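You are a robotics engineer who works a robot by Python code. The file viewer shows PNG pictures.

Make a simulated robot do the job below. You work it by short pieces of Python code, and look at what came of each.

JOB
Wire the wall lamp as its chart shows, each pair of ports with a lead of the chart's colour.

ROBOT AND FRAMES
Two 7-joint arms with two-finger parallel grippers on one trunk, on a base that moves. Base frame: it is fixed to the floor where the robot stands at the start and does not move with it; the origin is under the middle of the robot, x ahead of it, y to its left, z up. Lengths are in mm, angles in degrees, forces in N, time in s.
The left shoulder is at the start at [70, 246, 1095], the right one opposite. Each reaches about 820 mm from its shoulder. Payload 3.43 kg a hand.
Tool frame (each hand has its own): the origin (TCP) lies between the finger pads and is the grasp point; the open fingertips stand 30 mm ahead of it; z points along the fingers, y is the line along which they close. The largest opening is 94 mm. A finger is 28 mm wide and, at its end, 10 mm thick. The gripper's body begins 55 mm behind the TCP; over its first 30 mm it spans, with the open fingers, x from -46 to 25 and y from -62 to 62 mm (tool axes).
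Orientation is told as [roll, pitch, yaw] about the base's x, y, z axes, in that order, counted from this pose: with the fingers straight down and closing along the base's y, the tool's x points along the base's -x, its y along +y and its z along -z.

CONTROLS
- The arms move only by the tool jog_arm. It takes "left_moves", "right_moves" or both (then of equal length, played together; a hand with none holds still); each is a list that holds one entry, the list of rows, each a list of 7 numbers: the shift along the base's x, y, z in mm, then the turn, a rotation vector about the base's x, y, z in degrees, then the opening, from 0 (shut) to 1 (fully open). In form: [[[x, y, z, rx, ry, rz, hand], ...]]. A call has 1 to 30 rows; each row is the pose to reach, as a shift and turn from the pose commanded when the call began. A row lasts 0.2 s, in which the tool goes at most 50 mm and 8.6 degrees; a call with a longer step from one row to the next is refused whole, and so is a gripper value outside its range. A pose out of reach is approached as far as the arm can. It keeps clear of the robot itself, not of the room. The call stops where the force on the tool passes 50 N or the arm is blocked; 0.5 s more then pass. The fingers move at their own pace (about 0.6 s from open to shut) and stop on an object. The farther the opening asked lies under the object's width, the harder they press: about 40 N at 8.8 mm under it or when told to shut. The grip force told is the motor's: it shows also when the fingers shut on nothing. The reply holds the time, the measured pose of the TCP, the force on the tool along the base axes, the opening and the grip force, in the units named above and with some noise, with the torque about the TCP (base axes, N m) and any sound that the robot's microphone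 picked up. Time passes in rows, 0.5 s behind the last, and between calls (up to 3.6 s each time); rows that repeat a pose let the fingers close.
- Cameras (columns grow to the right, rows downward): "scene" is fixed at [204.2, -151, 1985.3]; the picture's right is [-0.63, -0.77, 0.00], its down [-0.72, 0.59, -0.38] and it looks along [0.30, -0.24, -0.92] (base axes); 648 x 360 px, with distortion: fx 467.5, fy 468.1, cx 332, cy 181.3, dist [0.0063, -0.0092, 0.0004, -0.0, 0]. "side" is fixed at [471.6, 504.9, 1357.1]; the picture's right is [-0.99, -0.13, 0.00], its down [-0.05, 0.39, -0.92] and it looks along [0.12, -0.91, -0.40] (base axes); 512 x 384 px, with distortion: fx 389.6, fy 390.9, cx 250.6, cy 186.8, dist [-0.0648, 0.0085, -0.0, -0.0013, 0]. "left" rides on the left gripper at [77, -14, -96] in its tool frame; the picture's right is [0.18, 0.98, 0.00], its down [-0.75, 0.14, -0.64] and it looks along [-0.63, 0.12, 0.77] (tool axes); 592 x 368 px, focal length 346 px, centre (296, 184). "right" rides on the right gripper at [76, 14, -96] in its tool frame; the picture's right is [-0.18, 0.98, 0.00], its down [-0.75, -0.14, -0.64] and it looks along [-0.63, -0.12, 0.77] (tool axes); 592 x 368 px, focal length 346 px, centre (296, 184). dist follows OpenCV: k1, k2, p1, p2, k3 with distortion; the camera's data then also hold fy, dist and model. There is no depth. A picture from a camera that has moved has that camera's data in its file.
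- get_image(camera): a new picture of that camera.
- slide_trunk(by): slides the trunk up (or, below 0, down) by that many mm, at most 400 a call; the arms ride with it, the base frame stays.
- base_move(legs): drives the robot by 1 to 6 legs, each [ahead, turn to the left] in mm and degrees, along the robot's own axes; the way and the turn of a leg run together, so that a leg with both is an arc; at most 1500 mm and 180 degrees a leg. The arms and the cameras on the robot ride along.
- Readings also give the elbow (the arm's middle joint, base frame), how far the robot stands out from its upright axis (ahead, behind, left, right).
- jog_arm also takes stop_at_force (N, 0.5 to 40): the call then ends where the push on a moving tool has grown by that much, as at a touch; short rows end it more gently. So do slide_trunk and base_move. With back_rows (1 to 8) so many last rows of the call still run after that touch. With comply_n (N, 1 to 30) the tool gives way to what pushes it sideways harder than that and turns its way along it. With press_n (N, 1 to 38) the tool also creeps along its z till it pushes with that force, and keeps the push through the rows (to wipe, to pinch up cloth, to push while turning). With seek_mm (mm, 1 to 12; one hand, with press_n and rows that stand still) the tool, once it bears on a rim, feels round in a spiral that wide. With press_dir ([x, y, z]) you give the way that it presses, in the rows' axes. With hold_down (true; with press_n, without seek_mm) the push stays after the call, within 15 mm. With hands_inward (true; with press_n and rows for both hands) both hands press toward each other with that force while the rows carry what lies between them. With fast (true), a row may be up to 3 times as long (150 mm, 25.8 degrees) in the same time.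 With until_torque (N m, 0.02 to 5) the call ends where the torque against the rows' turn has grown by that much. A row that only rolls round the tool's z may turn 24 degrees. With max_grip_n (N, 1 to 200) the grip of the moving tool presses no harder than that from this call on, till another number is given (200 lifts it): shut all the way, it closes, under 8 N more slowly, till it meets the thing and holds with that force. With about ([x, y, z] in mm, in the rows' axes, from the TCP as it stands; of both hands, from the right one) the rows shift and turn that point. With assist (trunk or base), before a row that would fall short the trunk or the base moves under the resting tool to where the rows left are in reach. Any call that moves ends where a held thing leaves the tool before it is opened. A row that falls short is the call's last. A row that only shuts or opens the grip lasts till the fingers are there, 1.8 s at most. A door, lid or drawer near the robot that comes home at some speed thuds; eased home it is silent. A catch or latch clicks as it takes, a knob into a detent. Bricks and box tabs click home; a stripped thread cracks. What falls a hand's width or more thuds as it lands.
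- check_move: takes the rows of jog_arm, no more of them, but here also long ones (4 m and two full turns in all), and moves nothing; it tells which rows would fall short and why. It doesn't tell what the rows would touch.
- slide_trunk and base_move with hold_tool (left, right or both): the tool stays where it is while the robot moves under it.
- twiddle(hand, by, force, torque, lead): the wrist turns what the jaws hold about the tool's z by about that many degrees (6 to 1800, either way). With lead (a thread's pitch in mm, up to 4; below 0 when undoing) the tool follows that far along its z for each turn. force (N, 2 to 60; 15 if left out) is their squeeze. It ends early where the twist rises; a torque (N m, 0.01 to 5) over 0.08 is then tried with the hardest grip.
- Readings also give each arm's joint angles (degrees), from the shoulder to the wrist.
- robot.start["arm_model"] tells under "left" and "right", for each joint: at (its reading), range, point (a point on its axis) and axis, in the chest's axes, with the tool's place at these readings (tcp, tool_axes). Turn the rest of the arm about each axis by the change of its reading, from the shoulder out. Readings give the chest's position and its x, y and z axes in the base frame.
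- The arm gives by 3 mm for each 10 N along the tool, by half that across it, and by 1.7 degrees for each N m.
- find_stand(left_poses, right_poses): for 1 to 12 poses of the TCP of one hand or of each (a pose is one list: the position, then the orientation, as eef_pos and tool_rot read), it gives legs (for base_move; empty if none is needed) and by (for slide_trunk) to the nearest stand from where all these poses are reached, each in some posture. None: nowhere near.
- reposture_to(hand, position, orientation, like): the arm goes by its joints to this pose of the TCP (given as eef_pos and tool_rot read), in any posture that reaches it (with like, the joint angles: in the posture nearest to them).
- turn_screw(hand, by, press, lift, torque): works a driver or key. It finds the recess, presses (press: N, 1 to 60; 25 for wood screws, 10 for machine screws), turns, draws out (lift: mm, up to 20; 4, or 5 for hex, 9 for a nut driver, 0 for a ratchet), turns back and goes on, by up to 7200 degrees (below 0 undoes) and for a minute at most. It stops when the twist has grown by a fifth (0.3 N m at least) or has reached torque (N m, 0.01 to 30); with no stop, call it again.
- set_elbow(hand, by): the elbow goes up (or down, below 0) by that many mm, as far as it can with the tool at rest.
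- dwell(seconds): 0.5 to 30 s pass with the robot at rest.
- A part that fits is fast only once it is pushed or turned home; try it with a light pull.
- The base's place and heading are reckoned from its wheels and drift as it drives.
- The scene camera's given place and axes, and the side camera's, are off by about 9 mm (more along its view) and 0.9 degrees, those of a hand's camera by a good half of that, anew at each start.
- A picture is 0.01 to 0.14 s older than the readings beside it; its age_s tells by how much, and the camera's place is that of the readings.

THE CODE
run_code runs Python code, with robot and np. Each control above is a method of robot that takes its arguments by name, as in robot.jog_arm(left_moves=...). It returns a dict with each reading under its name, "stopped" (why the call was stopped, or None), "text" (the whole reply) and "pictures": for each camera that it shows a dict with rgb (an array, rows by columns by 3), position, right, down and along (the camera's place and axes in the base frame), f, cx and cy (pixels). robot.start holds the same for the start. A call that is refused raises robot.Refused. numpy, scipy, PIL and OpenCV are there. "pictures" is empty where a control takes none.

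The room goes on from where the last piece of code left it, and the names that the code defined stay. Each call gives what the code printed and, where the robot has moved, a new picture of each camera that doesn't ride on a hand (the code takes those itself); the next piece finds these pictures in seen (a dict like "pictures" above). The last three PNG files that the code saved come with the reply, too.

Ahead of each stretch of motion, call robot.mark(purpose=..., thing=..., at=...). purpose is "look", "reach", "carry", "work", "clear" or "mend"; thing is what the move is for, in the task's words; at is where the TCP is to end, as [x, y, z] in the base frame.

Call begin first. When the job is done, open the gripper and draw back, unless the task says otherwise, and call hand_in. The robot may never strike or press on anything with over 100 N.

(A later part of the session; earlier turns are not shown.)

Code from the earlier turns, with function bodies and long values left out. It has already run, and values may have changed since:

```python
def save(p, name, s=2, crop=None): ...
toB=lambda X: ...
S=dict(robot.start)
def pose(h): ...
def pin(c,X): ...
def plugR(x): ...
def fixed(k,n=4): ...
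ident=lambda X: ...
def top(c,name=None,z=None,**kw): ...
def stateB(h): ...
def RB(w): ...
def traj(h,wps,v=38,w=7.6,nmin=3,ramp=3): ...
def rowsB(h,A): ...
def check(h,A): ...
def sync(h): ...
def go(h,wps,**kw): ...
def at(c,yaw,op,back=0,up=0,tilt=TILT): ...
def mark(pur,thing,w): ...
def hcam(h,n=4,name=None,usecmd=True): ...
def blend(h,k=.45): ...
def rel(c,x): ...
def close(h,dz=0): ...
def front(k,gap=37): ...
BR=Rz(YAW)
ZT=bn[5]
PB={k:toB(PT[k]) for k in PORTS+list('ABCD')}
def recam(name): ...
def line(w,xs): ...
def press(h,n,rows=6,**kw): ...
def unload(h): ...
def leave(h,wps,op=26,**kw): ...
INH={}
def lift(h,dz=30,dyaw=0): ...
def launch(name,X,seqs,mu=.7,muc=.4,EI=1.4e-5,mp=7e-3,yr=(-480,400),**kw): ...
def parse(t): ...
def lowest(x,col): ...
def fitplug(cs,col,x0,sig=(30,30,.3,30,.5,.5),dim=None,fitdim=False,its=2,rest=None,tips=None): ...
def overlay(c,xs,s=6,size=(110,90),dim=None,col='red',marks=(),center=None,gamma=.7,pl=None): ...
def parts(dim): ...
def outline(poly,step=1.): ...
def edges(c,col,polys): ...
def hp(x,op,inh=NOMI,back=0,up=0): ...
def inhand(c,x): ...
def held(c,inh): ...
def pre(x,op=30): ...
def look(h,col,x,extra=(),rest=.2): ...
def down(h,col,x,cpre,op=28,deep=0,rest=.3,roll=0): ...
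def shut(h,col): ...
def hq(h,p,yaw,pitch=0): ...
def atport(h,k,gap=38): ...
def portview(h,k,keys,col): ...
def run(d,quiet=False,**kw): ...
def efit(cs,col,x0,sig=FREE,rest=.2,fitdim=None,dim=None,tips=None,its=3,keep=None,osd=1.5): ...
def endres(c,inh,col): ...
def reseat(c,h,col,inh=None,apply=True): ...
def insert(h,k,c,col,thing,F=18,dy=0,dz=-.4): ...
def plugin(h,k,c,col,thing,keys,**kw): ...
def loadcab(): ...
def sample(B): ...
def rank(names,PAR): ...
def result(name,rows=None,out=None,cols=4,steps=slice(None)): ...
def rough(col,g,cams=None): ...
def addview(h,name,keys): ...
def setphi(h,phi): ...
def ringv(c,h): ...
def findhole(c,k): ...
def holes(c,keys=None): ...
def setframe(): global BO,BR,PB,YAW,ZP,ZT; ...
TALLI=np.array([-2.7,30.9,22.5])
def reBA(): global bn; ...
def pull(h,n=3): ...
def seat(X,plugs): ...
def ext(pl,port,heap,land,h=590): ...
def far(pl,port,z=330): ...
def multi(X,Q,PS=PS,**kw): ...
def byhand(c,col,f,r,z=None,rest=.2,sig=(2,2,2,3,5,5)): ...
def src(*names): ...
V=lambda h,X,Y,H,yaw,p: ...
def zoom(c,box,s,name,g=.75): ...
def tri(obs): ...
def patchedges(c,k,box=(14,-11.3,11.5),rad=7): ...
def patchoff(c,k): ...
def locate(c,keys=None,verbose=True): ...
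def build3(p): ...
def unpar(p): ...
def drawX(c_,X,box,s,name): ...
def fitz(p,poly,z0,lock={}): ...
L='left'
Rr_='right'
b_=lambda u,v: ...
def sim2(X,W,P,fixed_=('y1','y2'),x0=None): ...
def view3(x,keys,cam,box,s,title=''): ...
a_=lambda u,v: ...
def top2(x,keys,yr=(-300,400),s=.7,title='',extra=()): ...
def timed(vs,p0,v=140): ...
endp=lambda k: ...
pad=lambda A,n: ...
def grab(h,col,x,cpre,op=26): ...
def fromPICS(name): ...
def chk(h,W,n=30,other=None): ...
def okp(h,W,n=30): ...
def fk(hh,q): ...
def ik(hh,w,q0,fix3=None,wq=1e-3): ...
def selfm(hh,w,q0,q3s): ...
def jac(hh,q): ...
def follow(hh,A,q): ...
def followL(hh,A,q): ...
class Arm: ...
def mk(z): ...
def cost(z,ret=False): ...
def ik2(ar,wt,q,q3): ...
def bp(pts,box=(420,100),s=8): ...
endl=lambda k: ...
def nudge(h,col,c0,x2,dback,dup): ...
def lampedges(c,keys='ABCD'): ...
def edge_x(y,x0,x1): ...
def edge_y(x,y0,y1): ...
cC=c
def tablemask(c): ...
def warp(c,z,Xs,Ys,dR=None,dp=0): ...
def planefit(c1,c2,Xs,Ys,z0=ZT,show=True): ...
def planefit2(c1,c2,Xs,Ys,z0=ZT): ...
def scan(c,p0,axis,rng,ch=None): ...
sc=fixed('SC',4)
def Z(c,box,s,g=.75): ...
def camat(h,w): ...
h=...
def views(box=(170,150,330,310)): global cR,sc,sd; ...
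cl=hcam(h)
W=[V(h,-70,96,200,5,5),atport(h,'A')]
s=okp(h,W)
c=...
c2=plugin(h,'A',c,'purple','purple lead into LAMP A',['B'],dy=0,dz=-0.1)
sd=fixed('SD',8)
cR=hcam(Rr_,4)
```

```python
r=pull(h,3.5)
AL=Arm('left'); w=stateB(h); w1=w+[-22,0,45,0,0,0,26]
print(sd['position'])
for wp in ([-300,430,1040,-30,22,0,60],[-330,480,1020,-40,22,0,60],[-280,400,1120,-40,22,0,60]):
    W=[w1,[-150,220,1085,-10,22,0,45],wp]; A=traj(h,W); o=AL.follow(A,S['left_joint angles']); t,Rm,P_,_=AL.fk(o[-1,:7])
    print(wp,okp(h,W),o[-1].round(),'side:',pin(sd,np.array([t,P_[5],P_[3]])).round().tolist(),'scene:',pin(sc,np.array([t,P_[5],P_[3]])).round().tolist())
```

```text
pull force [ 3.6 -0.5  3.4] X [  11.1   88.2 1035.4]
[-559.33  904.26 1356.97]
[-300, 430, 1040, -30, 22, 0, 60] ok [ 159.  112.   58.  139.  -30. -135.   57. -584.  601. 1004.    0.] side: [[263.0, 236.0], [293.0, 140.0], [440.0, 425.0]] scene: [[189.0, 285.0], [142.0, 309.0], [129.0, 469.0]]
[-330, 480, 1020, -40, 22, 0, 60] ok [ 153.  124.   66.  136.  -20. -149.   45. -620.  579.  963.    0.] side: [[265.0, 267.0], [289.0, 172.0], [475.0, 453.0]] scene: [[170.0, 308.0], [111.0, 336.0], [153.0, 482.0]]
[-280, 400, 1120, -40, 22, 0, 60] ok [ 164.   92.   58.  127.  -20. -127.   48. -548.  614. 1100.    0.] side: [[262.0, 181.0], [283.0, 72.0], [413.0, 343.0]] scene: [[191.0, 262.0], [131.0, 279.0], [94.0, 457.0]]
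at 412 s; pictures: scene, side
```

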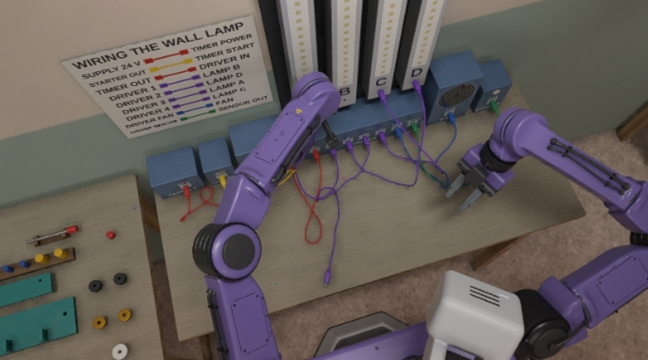

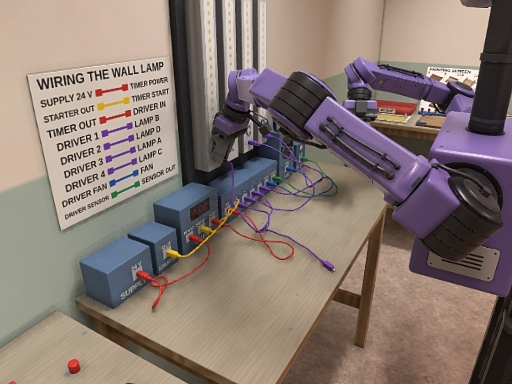

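```python
wp=[-215,370,1280,-35,25,0,94]
via=[[-110,170,1135,-10,23,0,55],wp]
s=okp(h,[w1]+via); print(s)
if s=='ok':
    unload(h); mark('clear','purple lead (DRIVER 3 - LAMP A)',np.array(wp,float))
    r=run({h:leave(h,via)})
    sc=fixed('SC',4); top(sc,'top.png')
    h=Rr_; NOMI=TALLI; xp=rough('purple',(-325,157,153),[sc])
    p=hp(xp,30,NOMI,back=10,up=55); g=hp(xp,26,NOMI)
    INH[h]=TALLI.copy(); W=[[-288,20,985,136,24,0,30],p]
    s=okp(h,W+[g,g+[0,0,30,0,0,0,0],V(h,-285,80,110,105,0),V(h,-200,15,180,45,0),V(h,-90,0,189,8,0),atport(h,'B')]); print(s)
    if s=='ok' and not r['stopped']:
        mark('reach','purple lead (DRIVER 1 - LAMP B)',p); r=go(h,W); blend(h)
        cpre,x=look(h,'purple',xp)
```

```text
ok
left err [-1.1 -0.2  0.1] [-0.1  0.4  0.1]
left B [-216.1  369.8 1280.1] rpyB [ -0.3 -24.7 -34.8] F(B) [-0.6  0.5 -0.1] open 93.9 grip 0.1 q [158, 61, 69, 94, -9, -127, 49]
t 416.8 stopped None
rough [-323.65  154.61  824.75  151.71    0.      0.  ] 0.07
ok
right err [-0.2 -1.1  0.2] [-0.1 -0.   0. ]
right B [-302.4  142.   907.5] rpyB [  0.1 -22.4 151.7] F(B) [-0.3  0.2 -0.2] open 30.7 grip 0.0 q [109, 14, 72, 105, -31, -77, -52]
t 419.7 stopped None
plug [-327.55  155.85  825.02  151.97   -1.56    0.87] rms 0.19 sd [0.26 0.18 0.33 0.32 1.54 1.54] n [120, 21]
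at 420 s; pictures: scene, side, top.png, right.png, t.png
```

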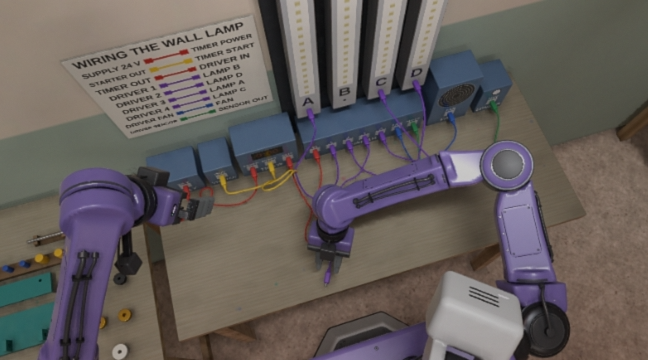

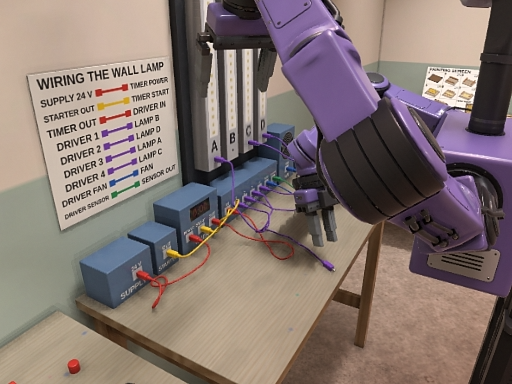

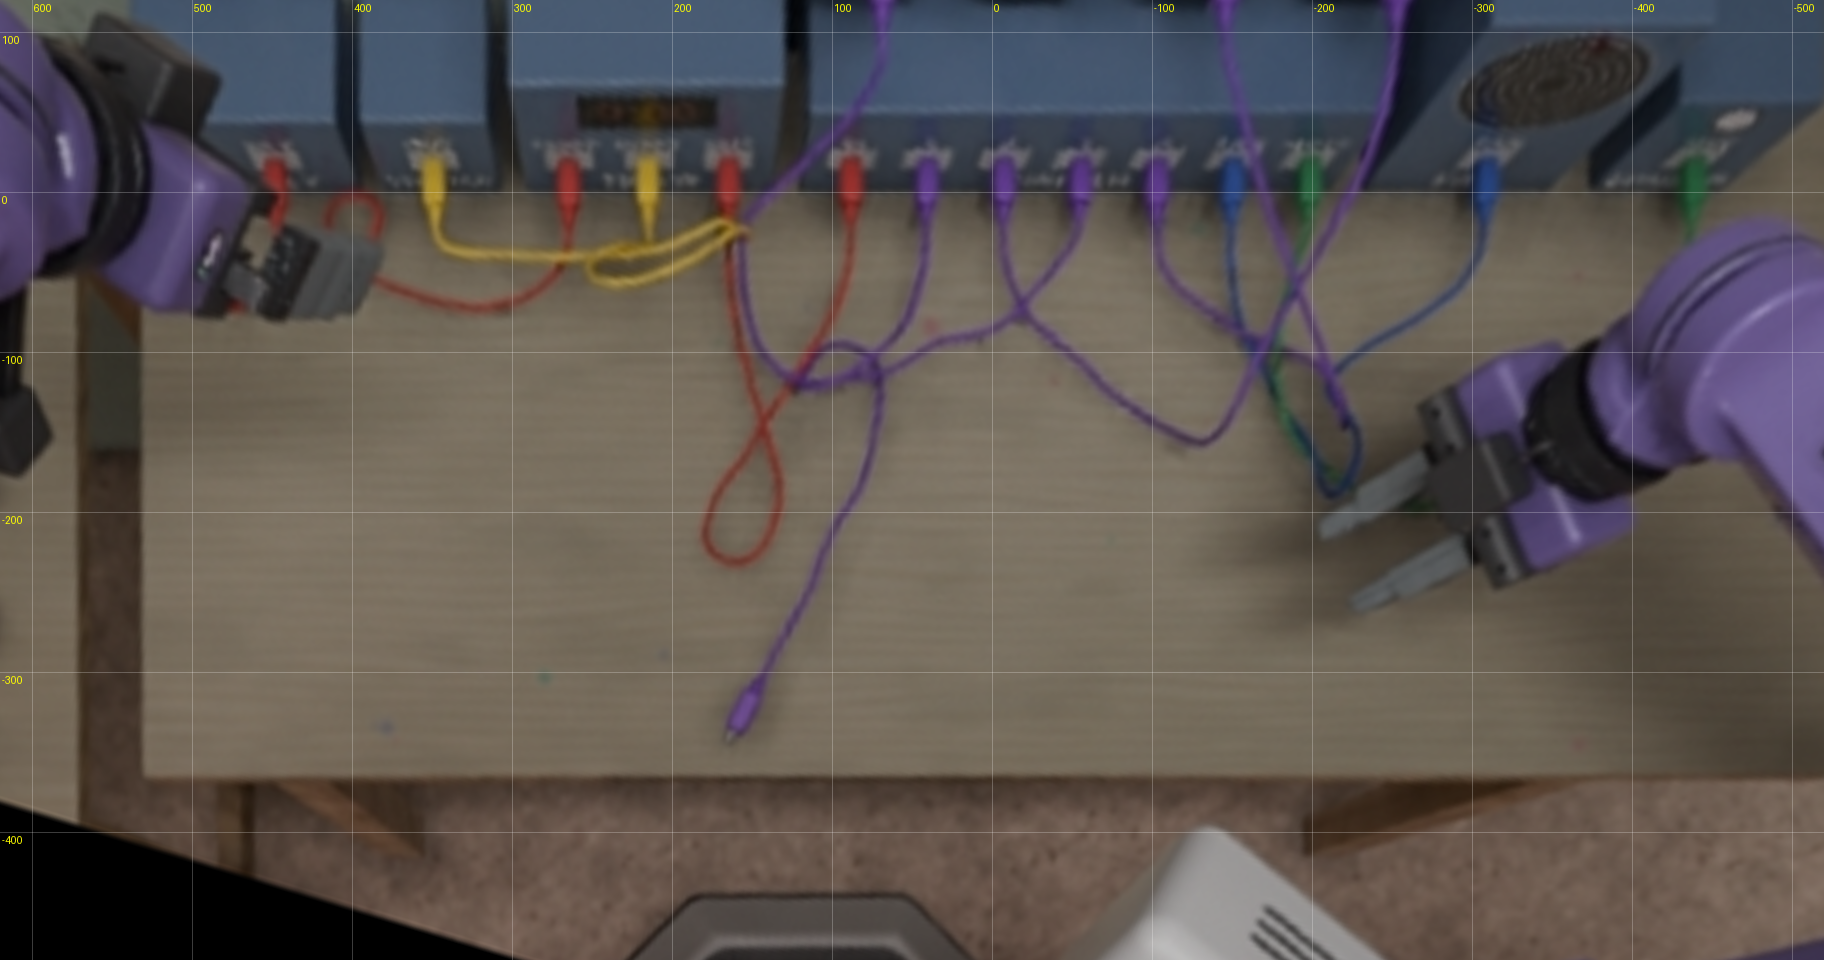

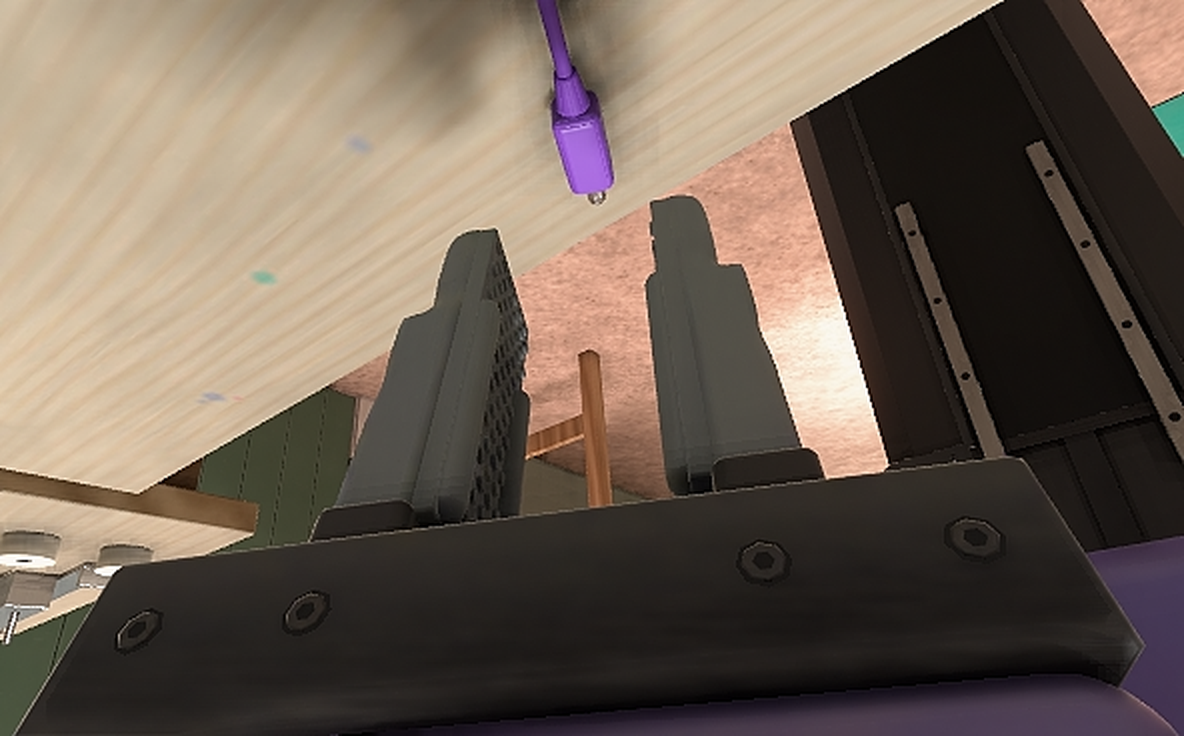

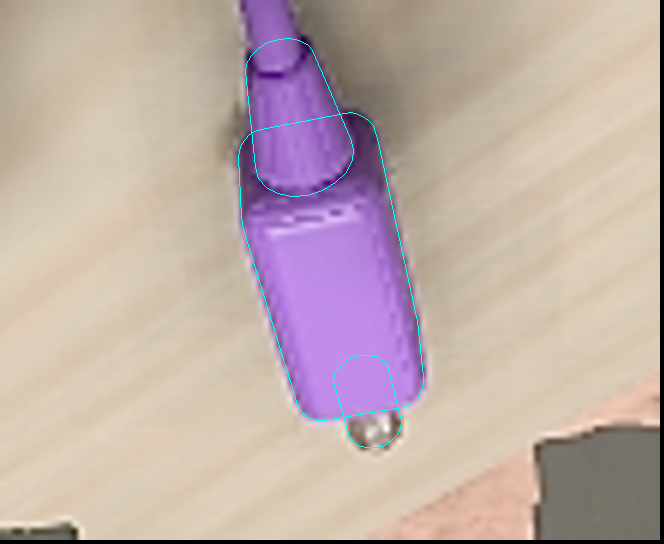

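```python
x[4]=-0.3; x[2]=824.9; cpreP=cpre
c,x2,ok=grab(h,'purple',x,cpre); cP=c
try: zt=planefit2(cP,cpreP,np.arange(-372,-250,.5),np.arange(60,330,.5)); print(zt-ZT)
except Exception as e: print(e)
```

```text
plug [-328.1   155.83  824.67  151.97    0.11   -0.51] rms 0.35 sd [0.37 0.26 0.29 0.2  0.78 1.03] offs [-0.68 -0.2 ] | in hand [-3.66 32.23 21.93] side 0.4 skew -0.1 F [-1.5, -1.4, 7.2] None
opening 11.8 39.8
held
[ 1.1  -0.15 -0.16  0.01 -0.51 -0.41] corr 0.96 41003 sd [0.11 0.06 0.06 0.05 0.27 0.4 ]
1.0975892124349684
at 423 s; pictures: scene, side, g.png
```

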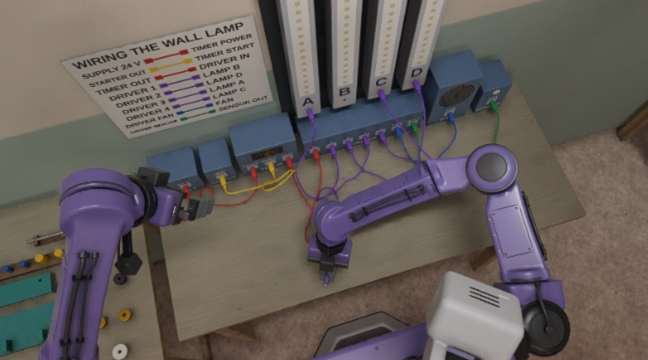

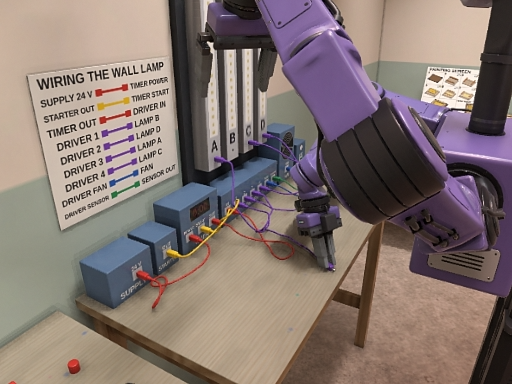

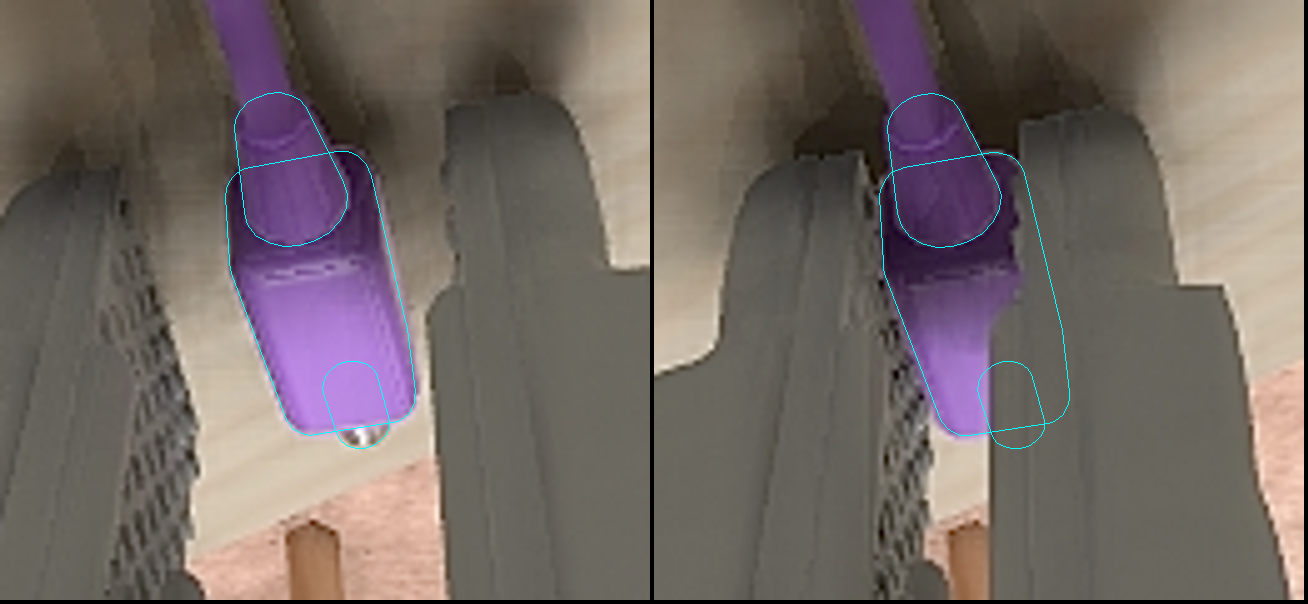

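```python
INH[h]=np.array([-2.35,30.15,22.0])
W=[lift(h,30),V(h,-283,85,105,108,0),V(h,-200,18,175,48,0),V(h,-105,0,189,10,0)]
s=okp(h,W+[atport(h,'B')]); print(s)
if s=='ok':
    mark('carry','purple lead (DRIVER 1 - LAMP B)',atport(h,'B'))
    r=go(h,W,v=32); blend(h)
    c=hcam(h); reseat(c,h,'purple',apply=False); locate(c); save(c,'right.png',2)
    sd=fixed('SD',8); zoom(sd,(150,130,330,310),6,'a.png'); cl=hcam(L); Z(cl,(150,0,592,200),3).rotate(180).save('b.png')
```

```text
ok
right err [-1.  -1.6 -1.6] [-0.2  0.2  0.1]
right B [-119.3   -4.  1033.1] rpyB [ -0.2 -21.8  10.2] F(B) [-0.4 -1.3  0.2] open 11.8 grip 39.6 q [154, 14, 37, 106, -32, -54, 59]
t 427.8 stopped None
end residuals [-0.38 -0.53] (10, 6) -> [-2.4  30.12 23.33]
nothing seen
at 428 s; pictures: scene, side, right.png, a.png, b.png
```

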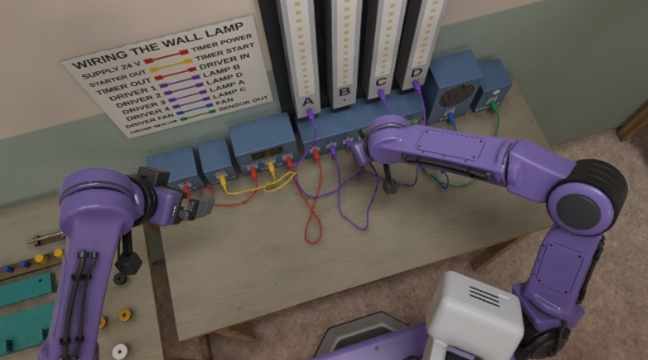

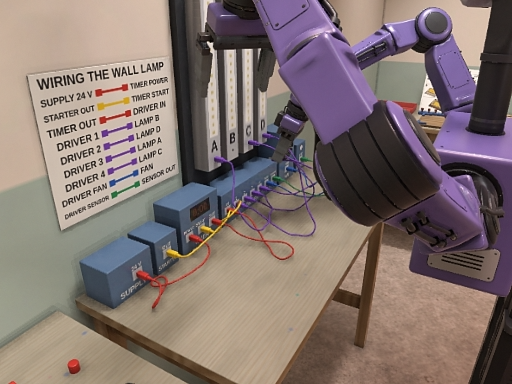

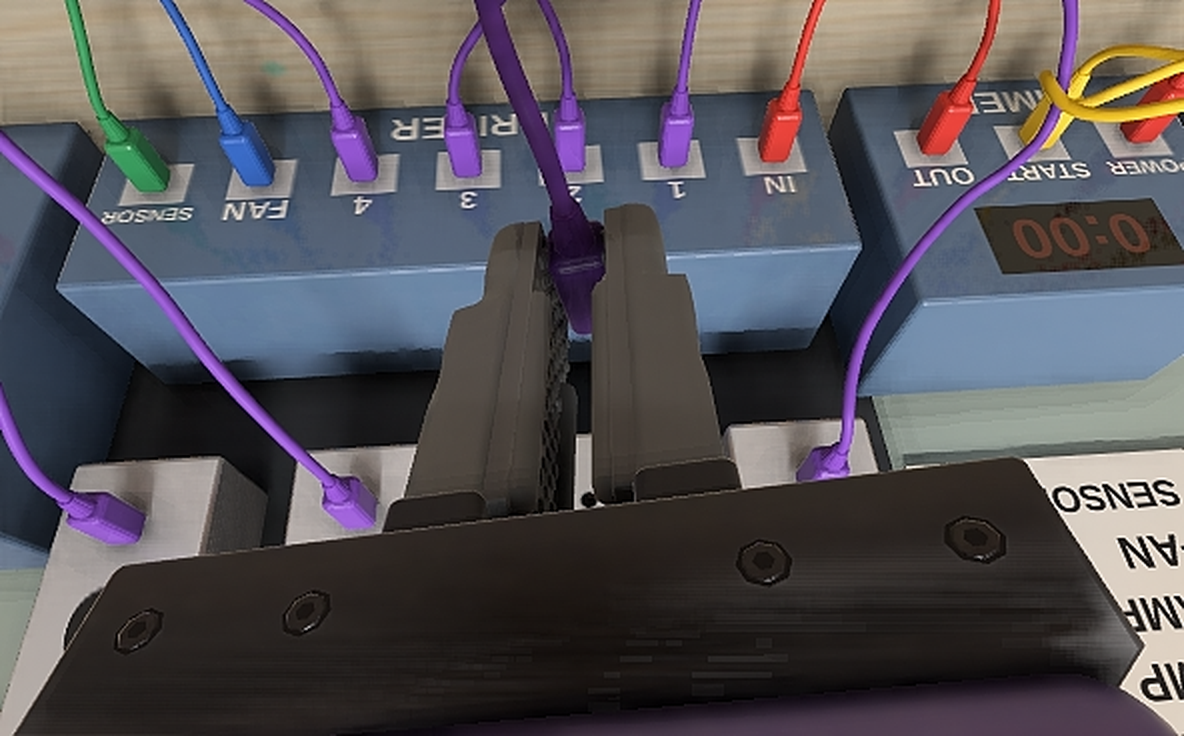

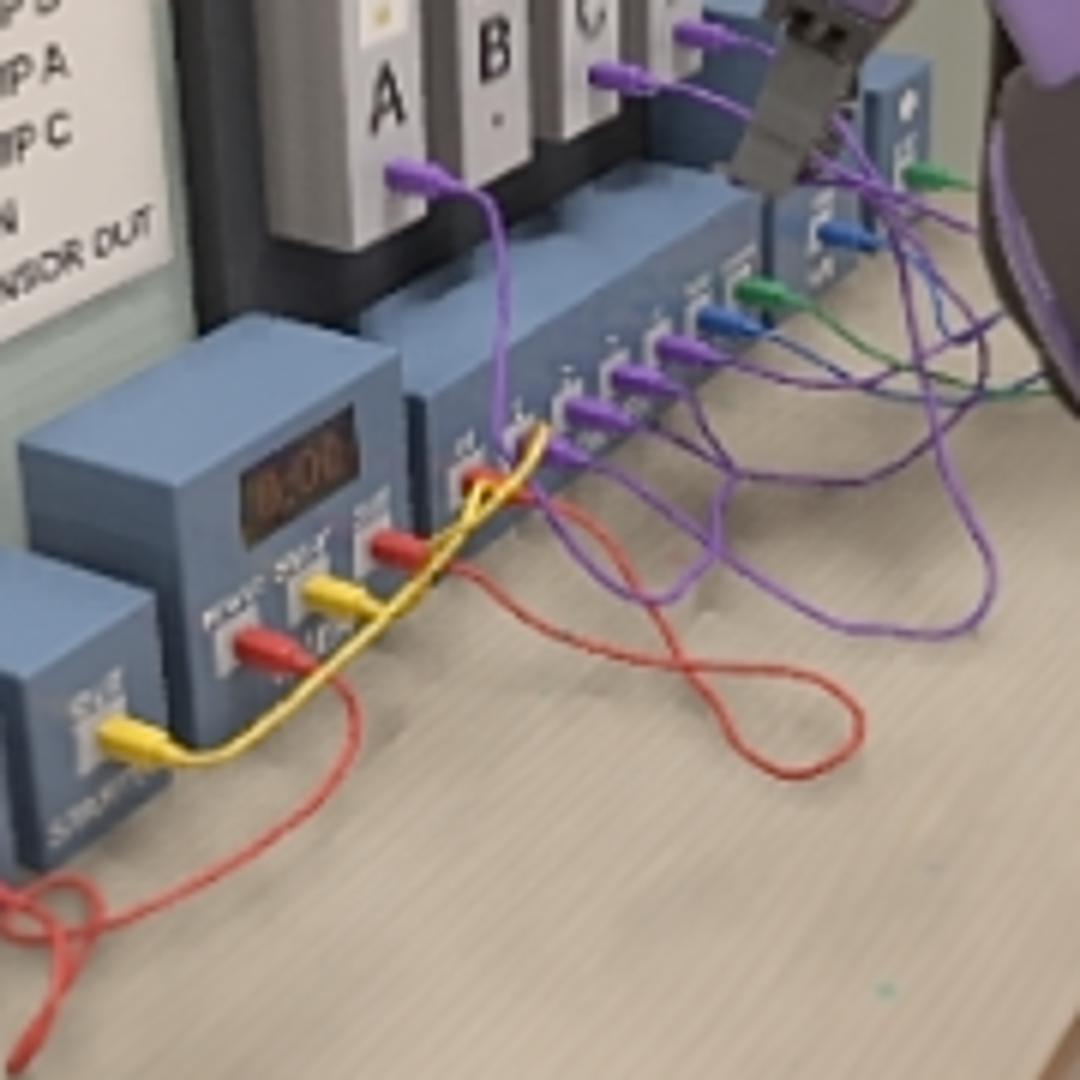

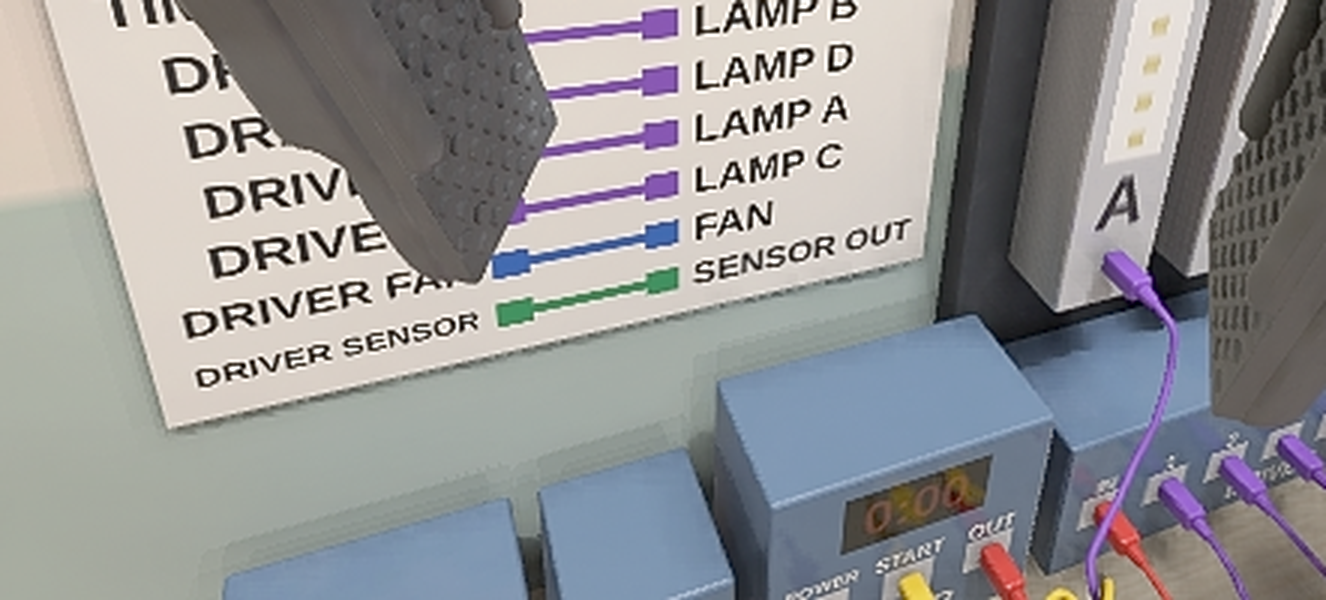

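```python
W=[V(h,-45,-1,189,2,0),atport(h,'B')]
r=go(h,W,v=24); blend(h)
c=hcam(h,8); reseat(c,h,'purple',apply=False); save(c,'right.png',2)
def lampedges(c,ks,lab=''):
    for k in ks:
        out={}
        for nm,pts,ax in (('bottom',[(0,a,-28) for a in(-22,-15,15,22)],2),('left',[(0,30,a) for a in(-20,-10,0,10)],1),('right',[(0,-30,a) for a in(-20,-10,0,10)],1)):
            v=[]
            for q in pts:
                P_=PB[k]+q; u=pin(c,P_)
                if 8<u[0]<584 and 8<u[1]<360:
                    e,g_=scan(c,P_,ax,3.5); v.append((round(float(e-PB[k][ax]),1),int(g_)))
            out[nm]=v
        print(lab,k,out)
print(c['tcp']); lampedges(c,'ABC')
t=locate(cC); cc_={**cC,'position':cC['position']+t-cC['tcp']}; lampedges(cc_,'BC','ref far')
t=locate(c2,['B']); cc_={**c2,'position':c2['position']+t-c2['tcp']}; lampedges(cc_,'B','ref left')
```

```text
right err [-1.3  1.3 -0.1] [ 0.3 -0.1  0.1]
right B [ -14.7    0.5 1034.7] rpyB [  0.3 -22.1  -0. ] F(B) [ 0.5 -0.5 -0.5] open 11.8 grip 39.7 q [139, 5, 36, 78, -26, -63, 60]
t 429.7 stopped None
end residuals [-0.39  0.41] (9, 5) -> [-2.18 30.26 21.87]
[ -15.01    0.67 1034.64]
 A {'bottom': [(-28.2, 95), (-28.2, 125), (-28.1, 92), (-25.7, -101)], 'left': [(26.9, -89), (27.0, -56), (27.0, -57), (30.5, 233)], 'right': [(-31.7, 71), (-29.8, 82), (-31.6, 89), (-29.9, 70)]}
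 B {'bottom': [(-28.5, -2), (-26.4, 50), (-28.2, 3), (-26.1, -98)], 'left': [(28.8, -109), (27.3, -90), (28.8, -94), (28.8, -124)], 'right': [(-27.3, -18), (-28.1, 11), (-29.8, 20), (-31.5, 18)]}
 C {'bottom': [(-27.3, 76), (-27.8, 99), (-28.1, 171), (-28.2, 144)], 'left': [(27.8, -66), (27.7, -94), (27.8, -90), (27.9, -93)], 'right': [(-32.7, 157), (-28.9, 195), (-29.1, 136), (-29.0, 198)]}
tcp by ['sensor', 'B', 'C'] 0 edges [-121.59 -112.95 1033.1 ] shift [-0.85  0.16 -0.71] res [-0.1 -0.1 -0.1  0.1  0.1 -0. ]
ref far B {'bottom': [(-27.4, 94), (-27.6, 82), (-28.9, 90), (-28.8, 134)], 'left': [(29.0, -130), (28.8, -157), (28.7, -177), (28.9, -150)], 'right': [(-28.6, 122), (-28.7, 80), (-28.7, 95), (-28.7, 98)]}
ref far C {'bottom': [(-24.9, -1), (-31.2, -1), (-28.9, 145), (-27.8, 71)], 'left': [(28.3, -153), (28.4, -145), (28.4, -161), (28.4, -160)], 'right': [(-28.9, 0), (-27.8, -5), (-30.9, 1), (-27.0, -30)]}
tcp by ['B'] 0 edges [  11.23   88.55 1035.35] shift [ 0.12  0.39 -0.15] res [ 0. -0.]
ref left B {'bottom': [(-27.6, 143), (-27.6, 163), (-27.8, 130), (-27.7, 172)], 'left': [(28.6, -55), (28.7, -61), (28.7, -76), (28.7, -63)], 'right': [(-28.0, 195), (-28.0, 228), (-28.0, 205)]}
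at 430 s; pictures: scene, side, right.png
```

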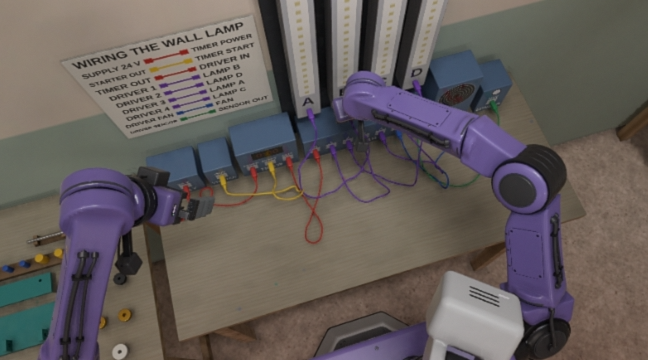

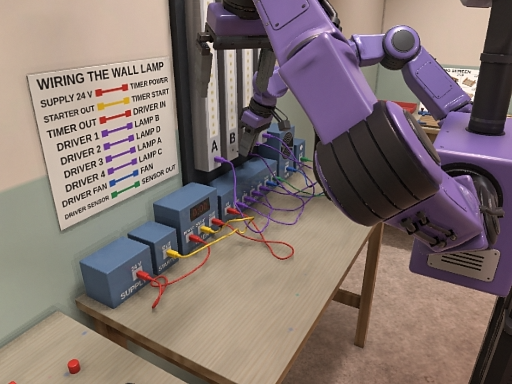

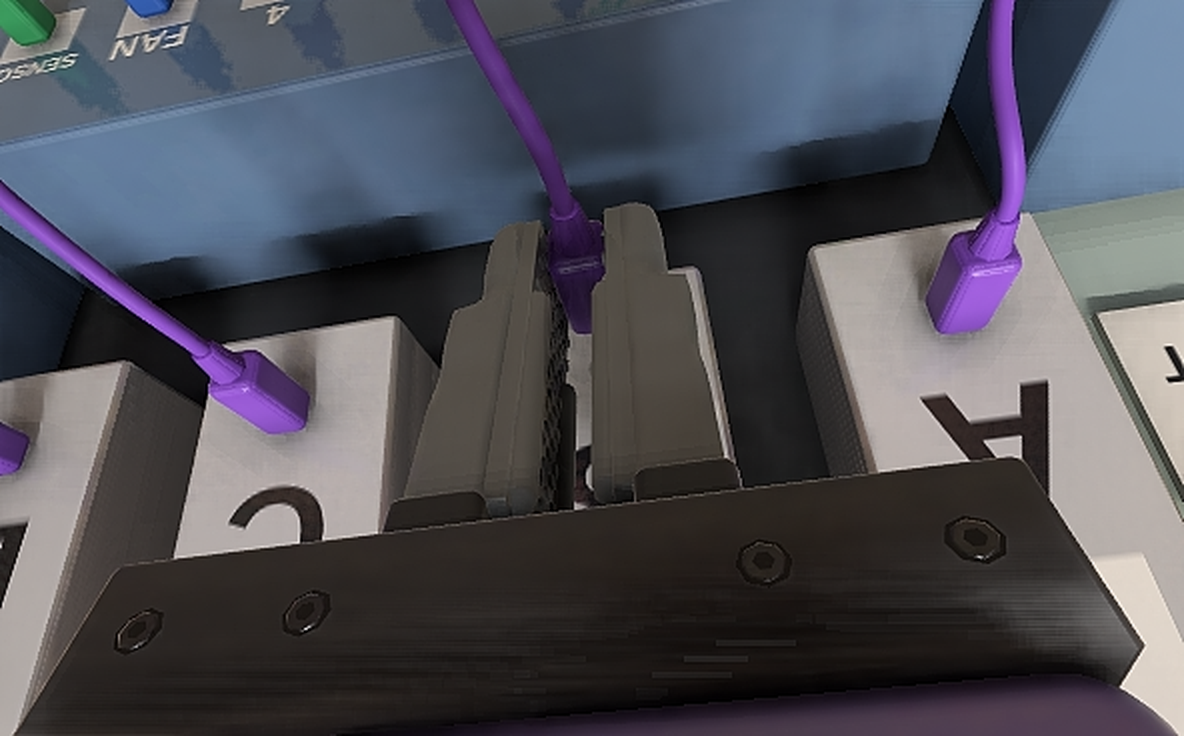

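```python
INH[h]=np.array([-2.3,30.2,22.5])
sh=np.array([0,1.0,0.45]); cB=dict(c); cB['position']=c['position']+sh; cB['tcp']=c['tcp']+sh
xh=held(cB,INH[h]); print('tip-hole',xh[:3]+plugR(xh)[:,0]*23-PB['B'])
r=insert(h,'B',cB,'purple','purple lead into LAMP B',dy=-0.1,dz=0.2)
if 'snap' in r['text']: r=pull(h,3.5)
c2=hcam(h); save(c2,'right.png',2)
```

```text
tip-hole [-16.57   2.6    0.08]
right err [-11.9   1.8   2.5] [-0.3  0.6  0.1]
right B [   9.4   -1.  1037.2] rpyB [ -0.4 -21.8   0.3] F(B) [-7.   0.6  2.5] open 11.5 grip 39.8 q [135, 4, 36, 70, -24, -67, 57]
t 433.1 stopped stopped in row 14 (right hand): the force on the tool changed by as much as was asked; the commanded pose now lies on the row's line, as far along as the tool got
['heard: snap', "stopped in row 14 (right hand): the force on the tool changed by as much as was asked; the commanded pose now lies on the row's line, as far along as the tool got"]
expected seat [   9.8   -0.9 1035. ]
pull force [0.4 2.  3.4] X [   8.9   -1.2 1036.7]
at 434 s; pictures: scene, side, right.png
```

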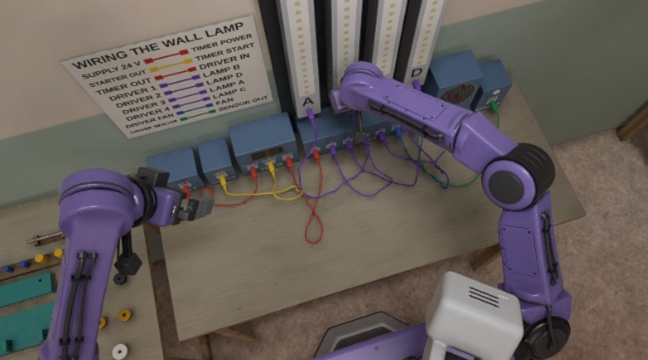

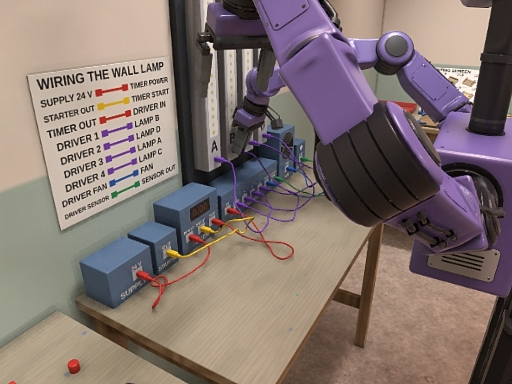

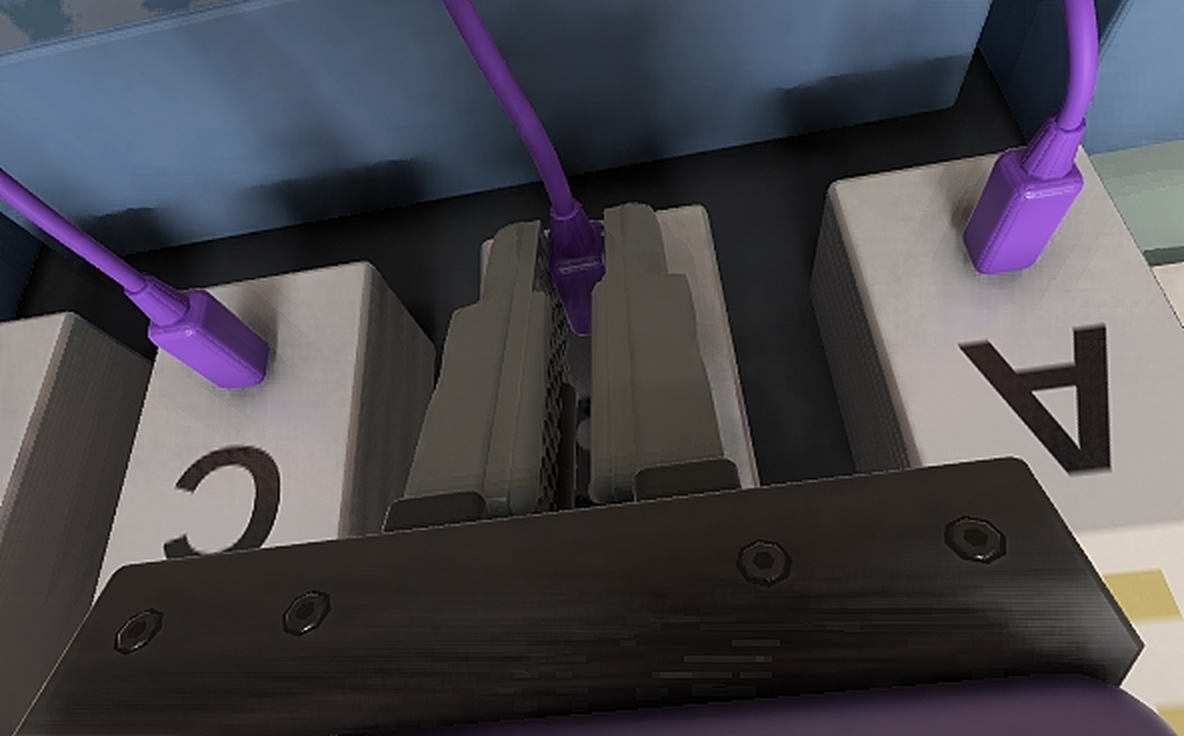

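```python
x_before=toB(pose(h)[0])[0]
r=pull(h,3.5); Fx=(np.array(r[h+'_mean force'])@BR)[0]; moved=x_before-toB(r[h+'_eef_pos'])[0]; print(Fx,moved)
w=stateB(h); w1=w+[-22,0,45,0,0,0,26]
wp=[-240,-330,1150,30,25,0,94]; via=[[-125,-95,1115,8,23,0,55],wp]
s=okp(h,[w1]+via); print(s)
if s=='ok' and Fx>1.5 and moved<1.5:
    unload(h); mark('clear','purple lead (DRIVER 1 - LAMP B)',np.array(wp,float))
    r=run({h:leave(h,via)})
    sc=fixed('SC',8); zoom(sc,(140,50,530,260),4,'a.png'); sd=fixed('SD',8); zoom(sd,(120,120,360,330),6,'b.png')
    cR=hcam(h); Z(cR,(0,0,592,300),3).rotate(180).save('right.png')
```

```text
pull force [4.5 2.3 2.5] X [   7.5   -1.5 1034.6]
4.4795369878965365 1.4059714018058616
ok
right err [ 0.   0.8 -0.7] [-0.5  0.4 -0.1]
right B [-240.  -329.2 1149.3] rpyB [ -0.2 -24.4  30. ] F(B) [0.3 0.1 0. ] open 93.8 grip 0.0 q [166, 92, 57, 112, -23, -133, 47]
t 440.2 stopped None
at 440 s; pictures: scene, side, a.png, b.png, right.png
```

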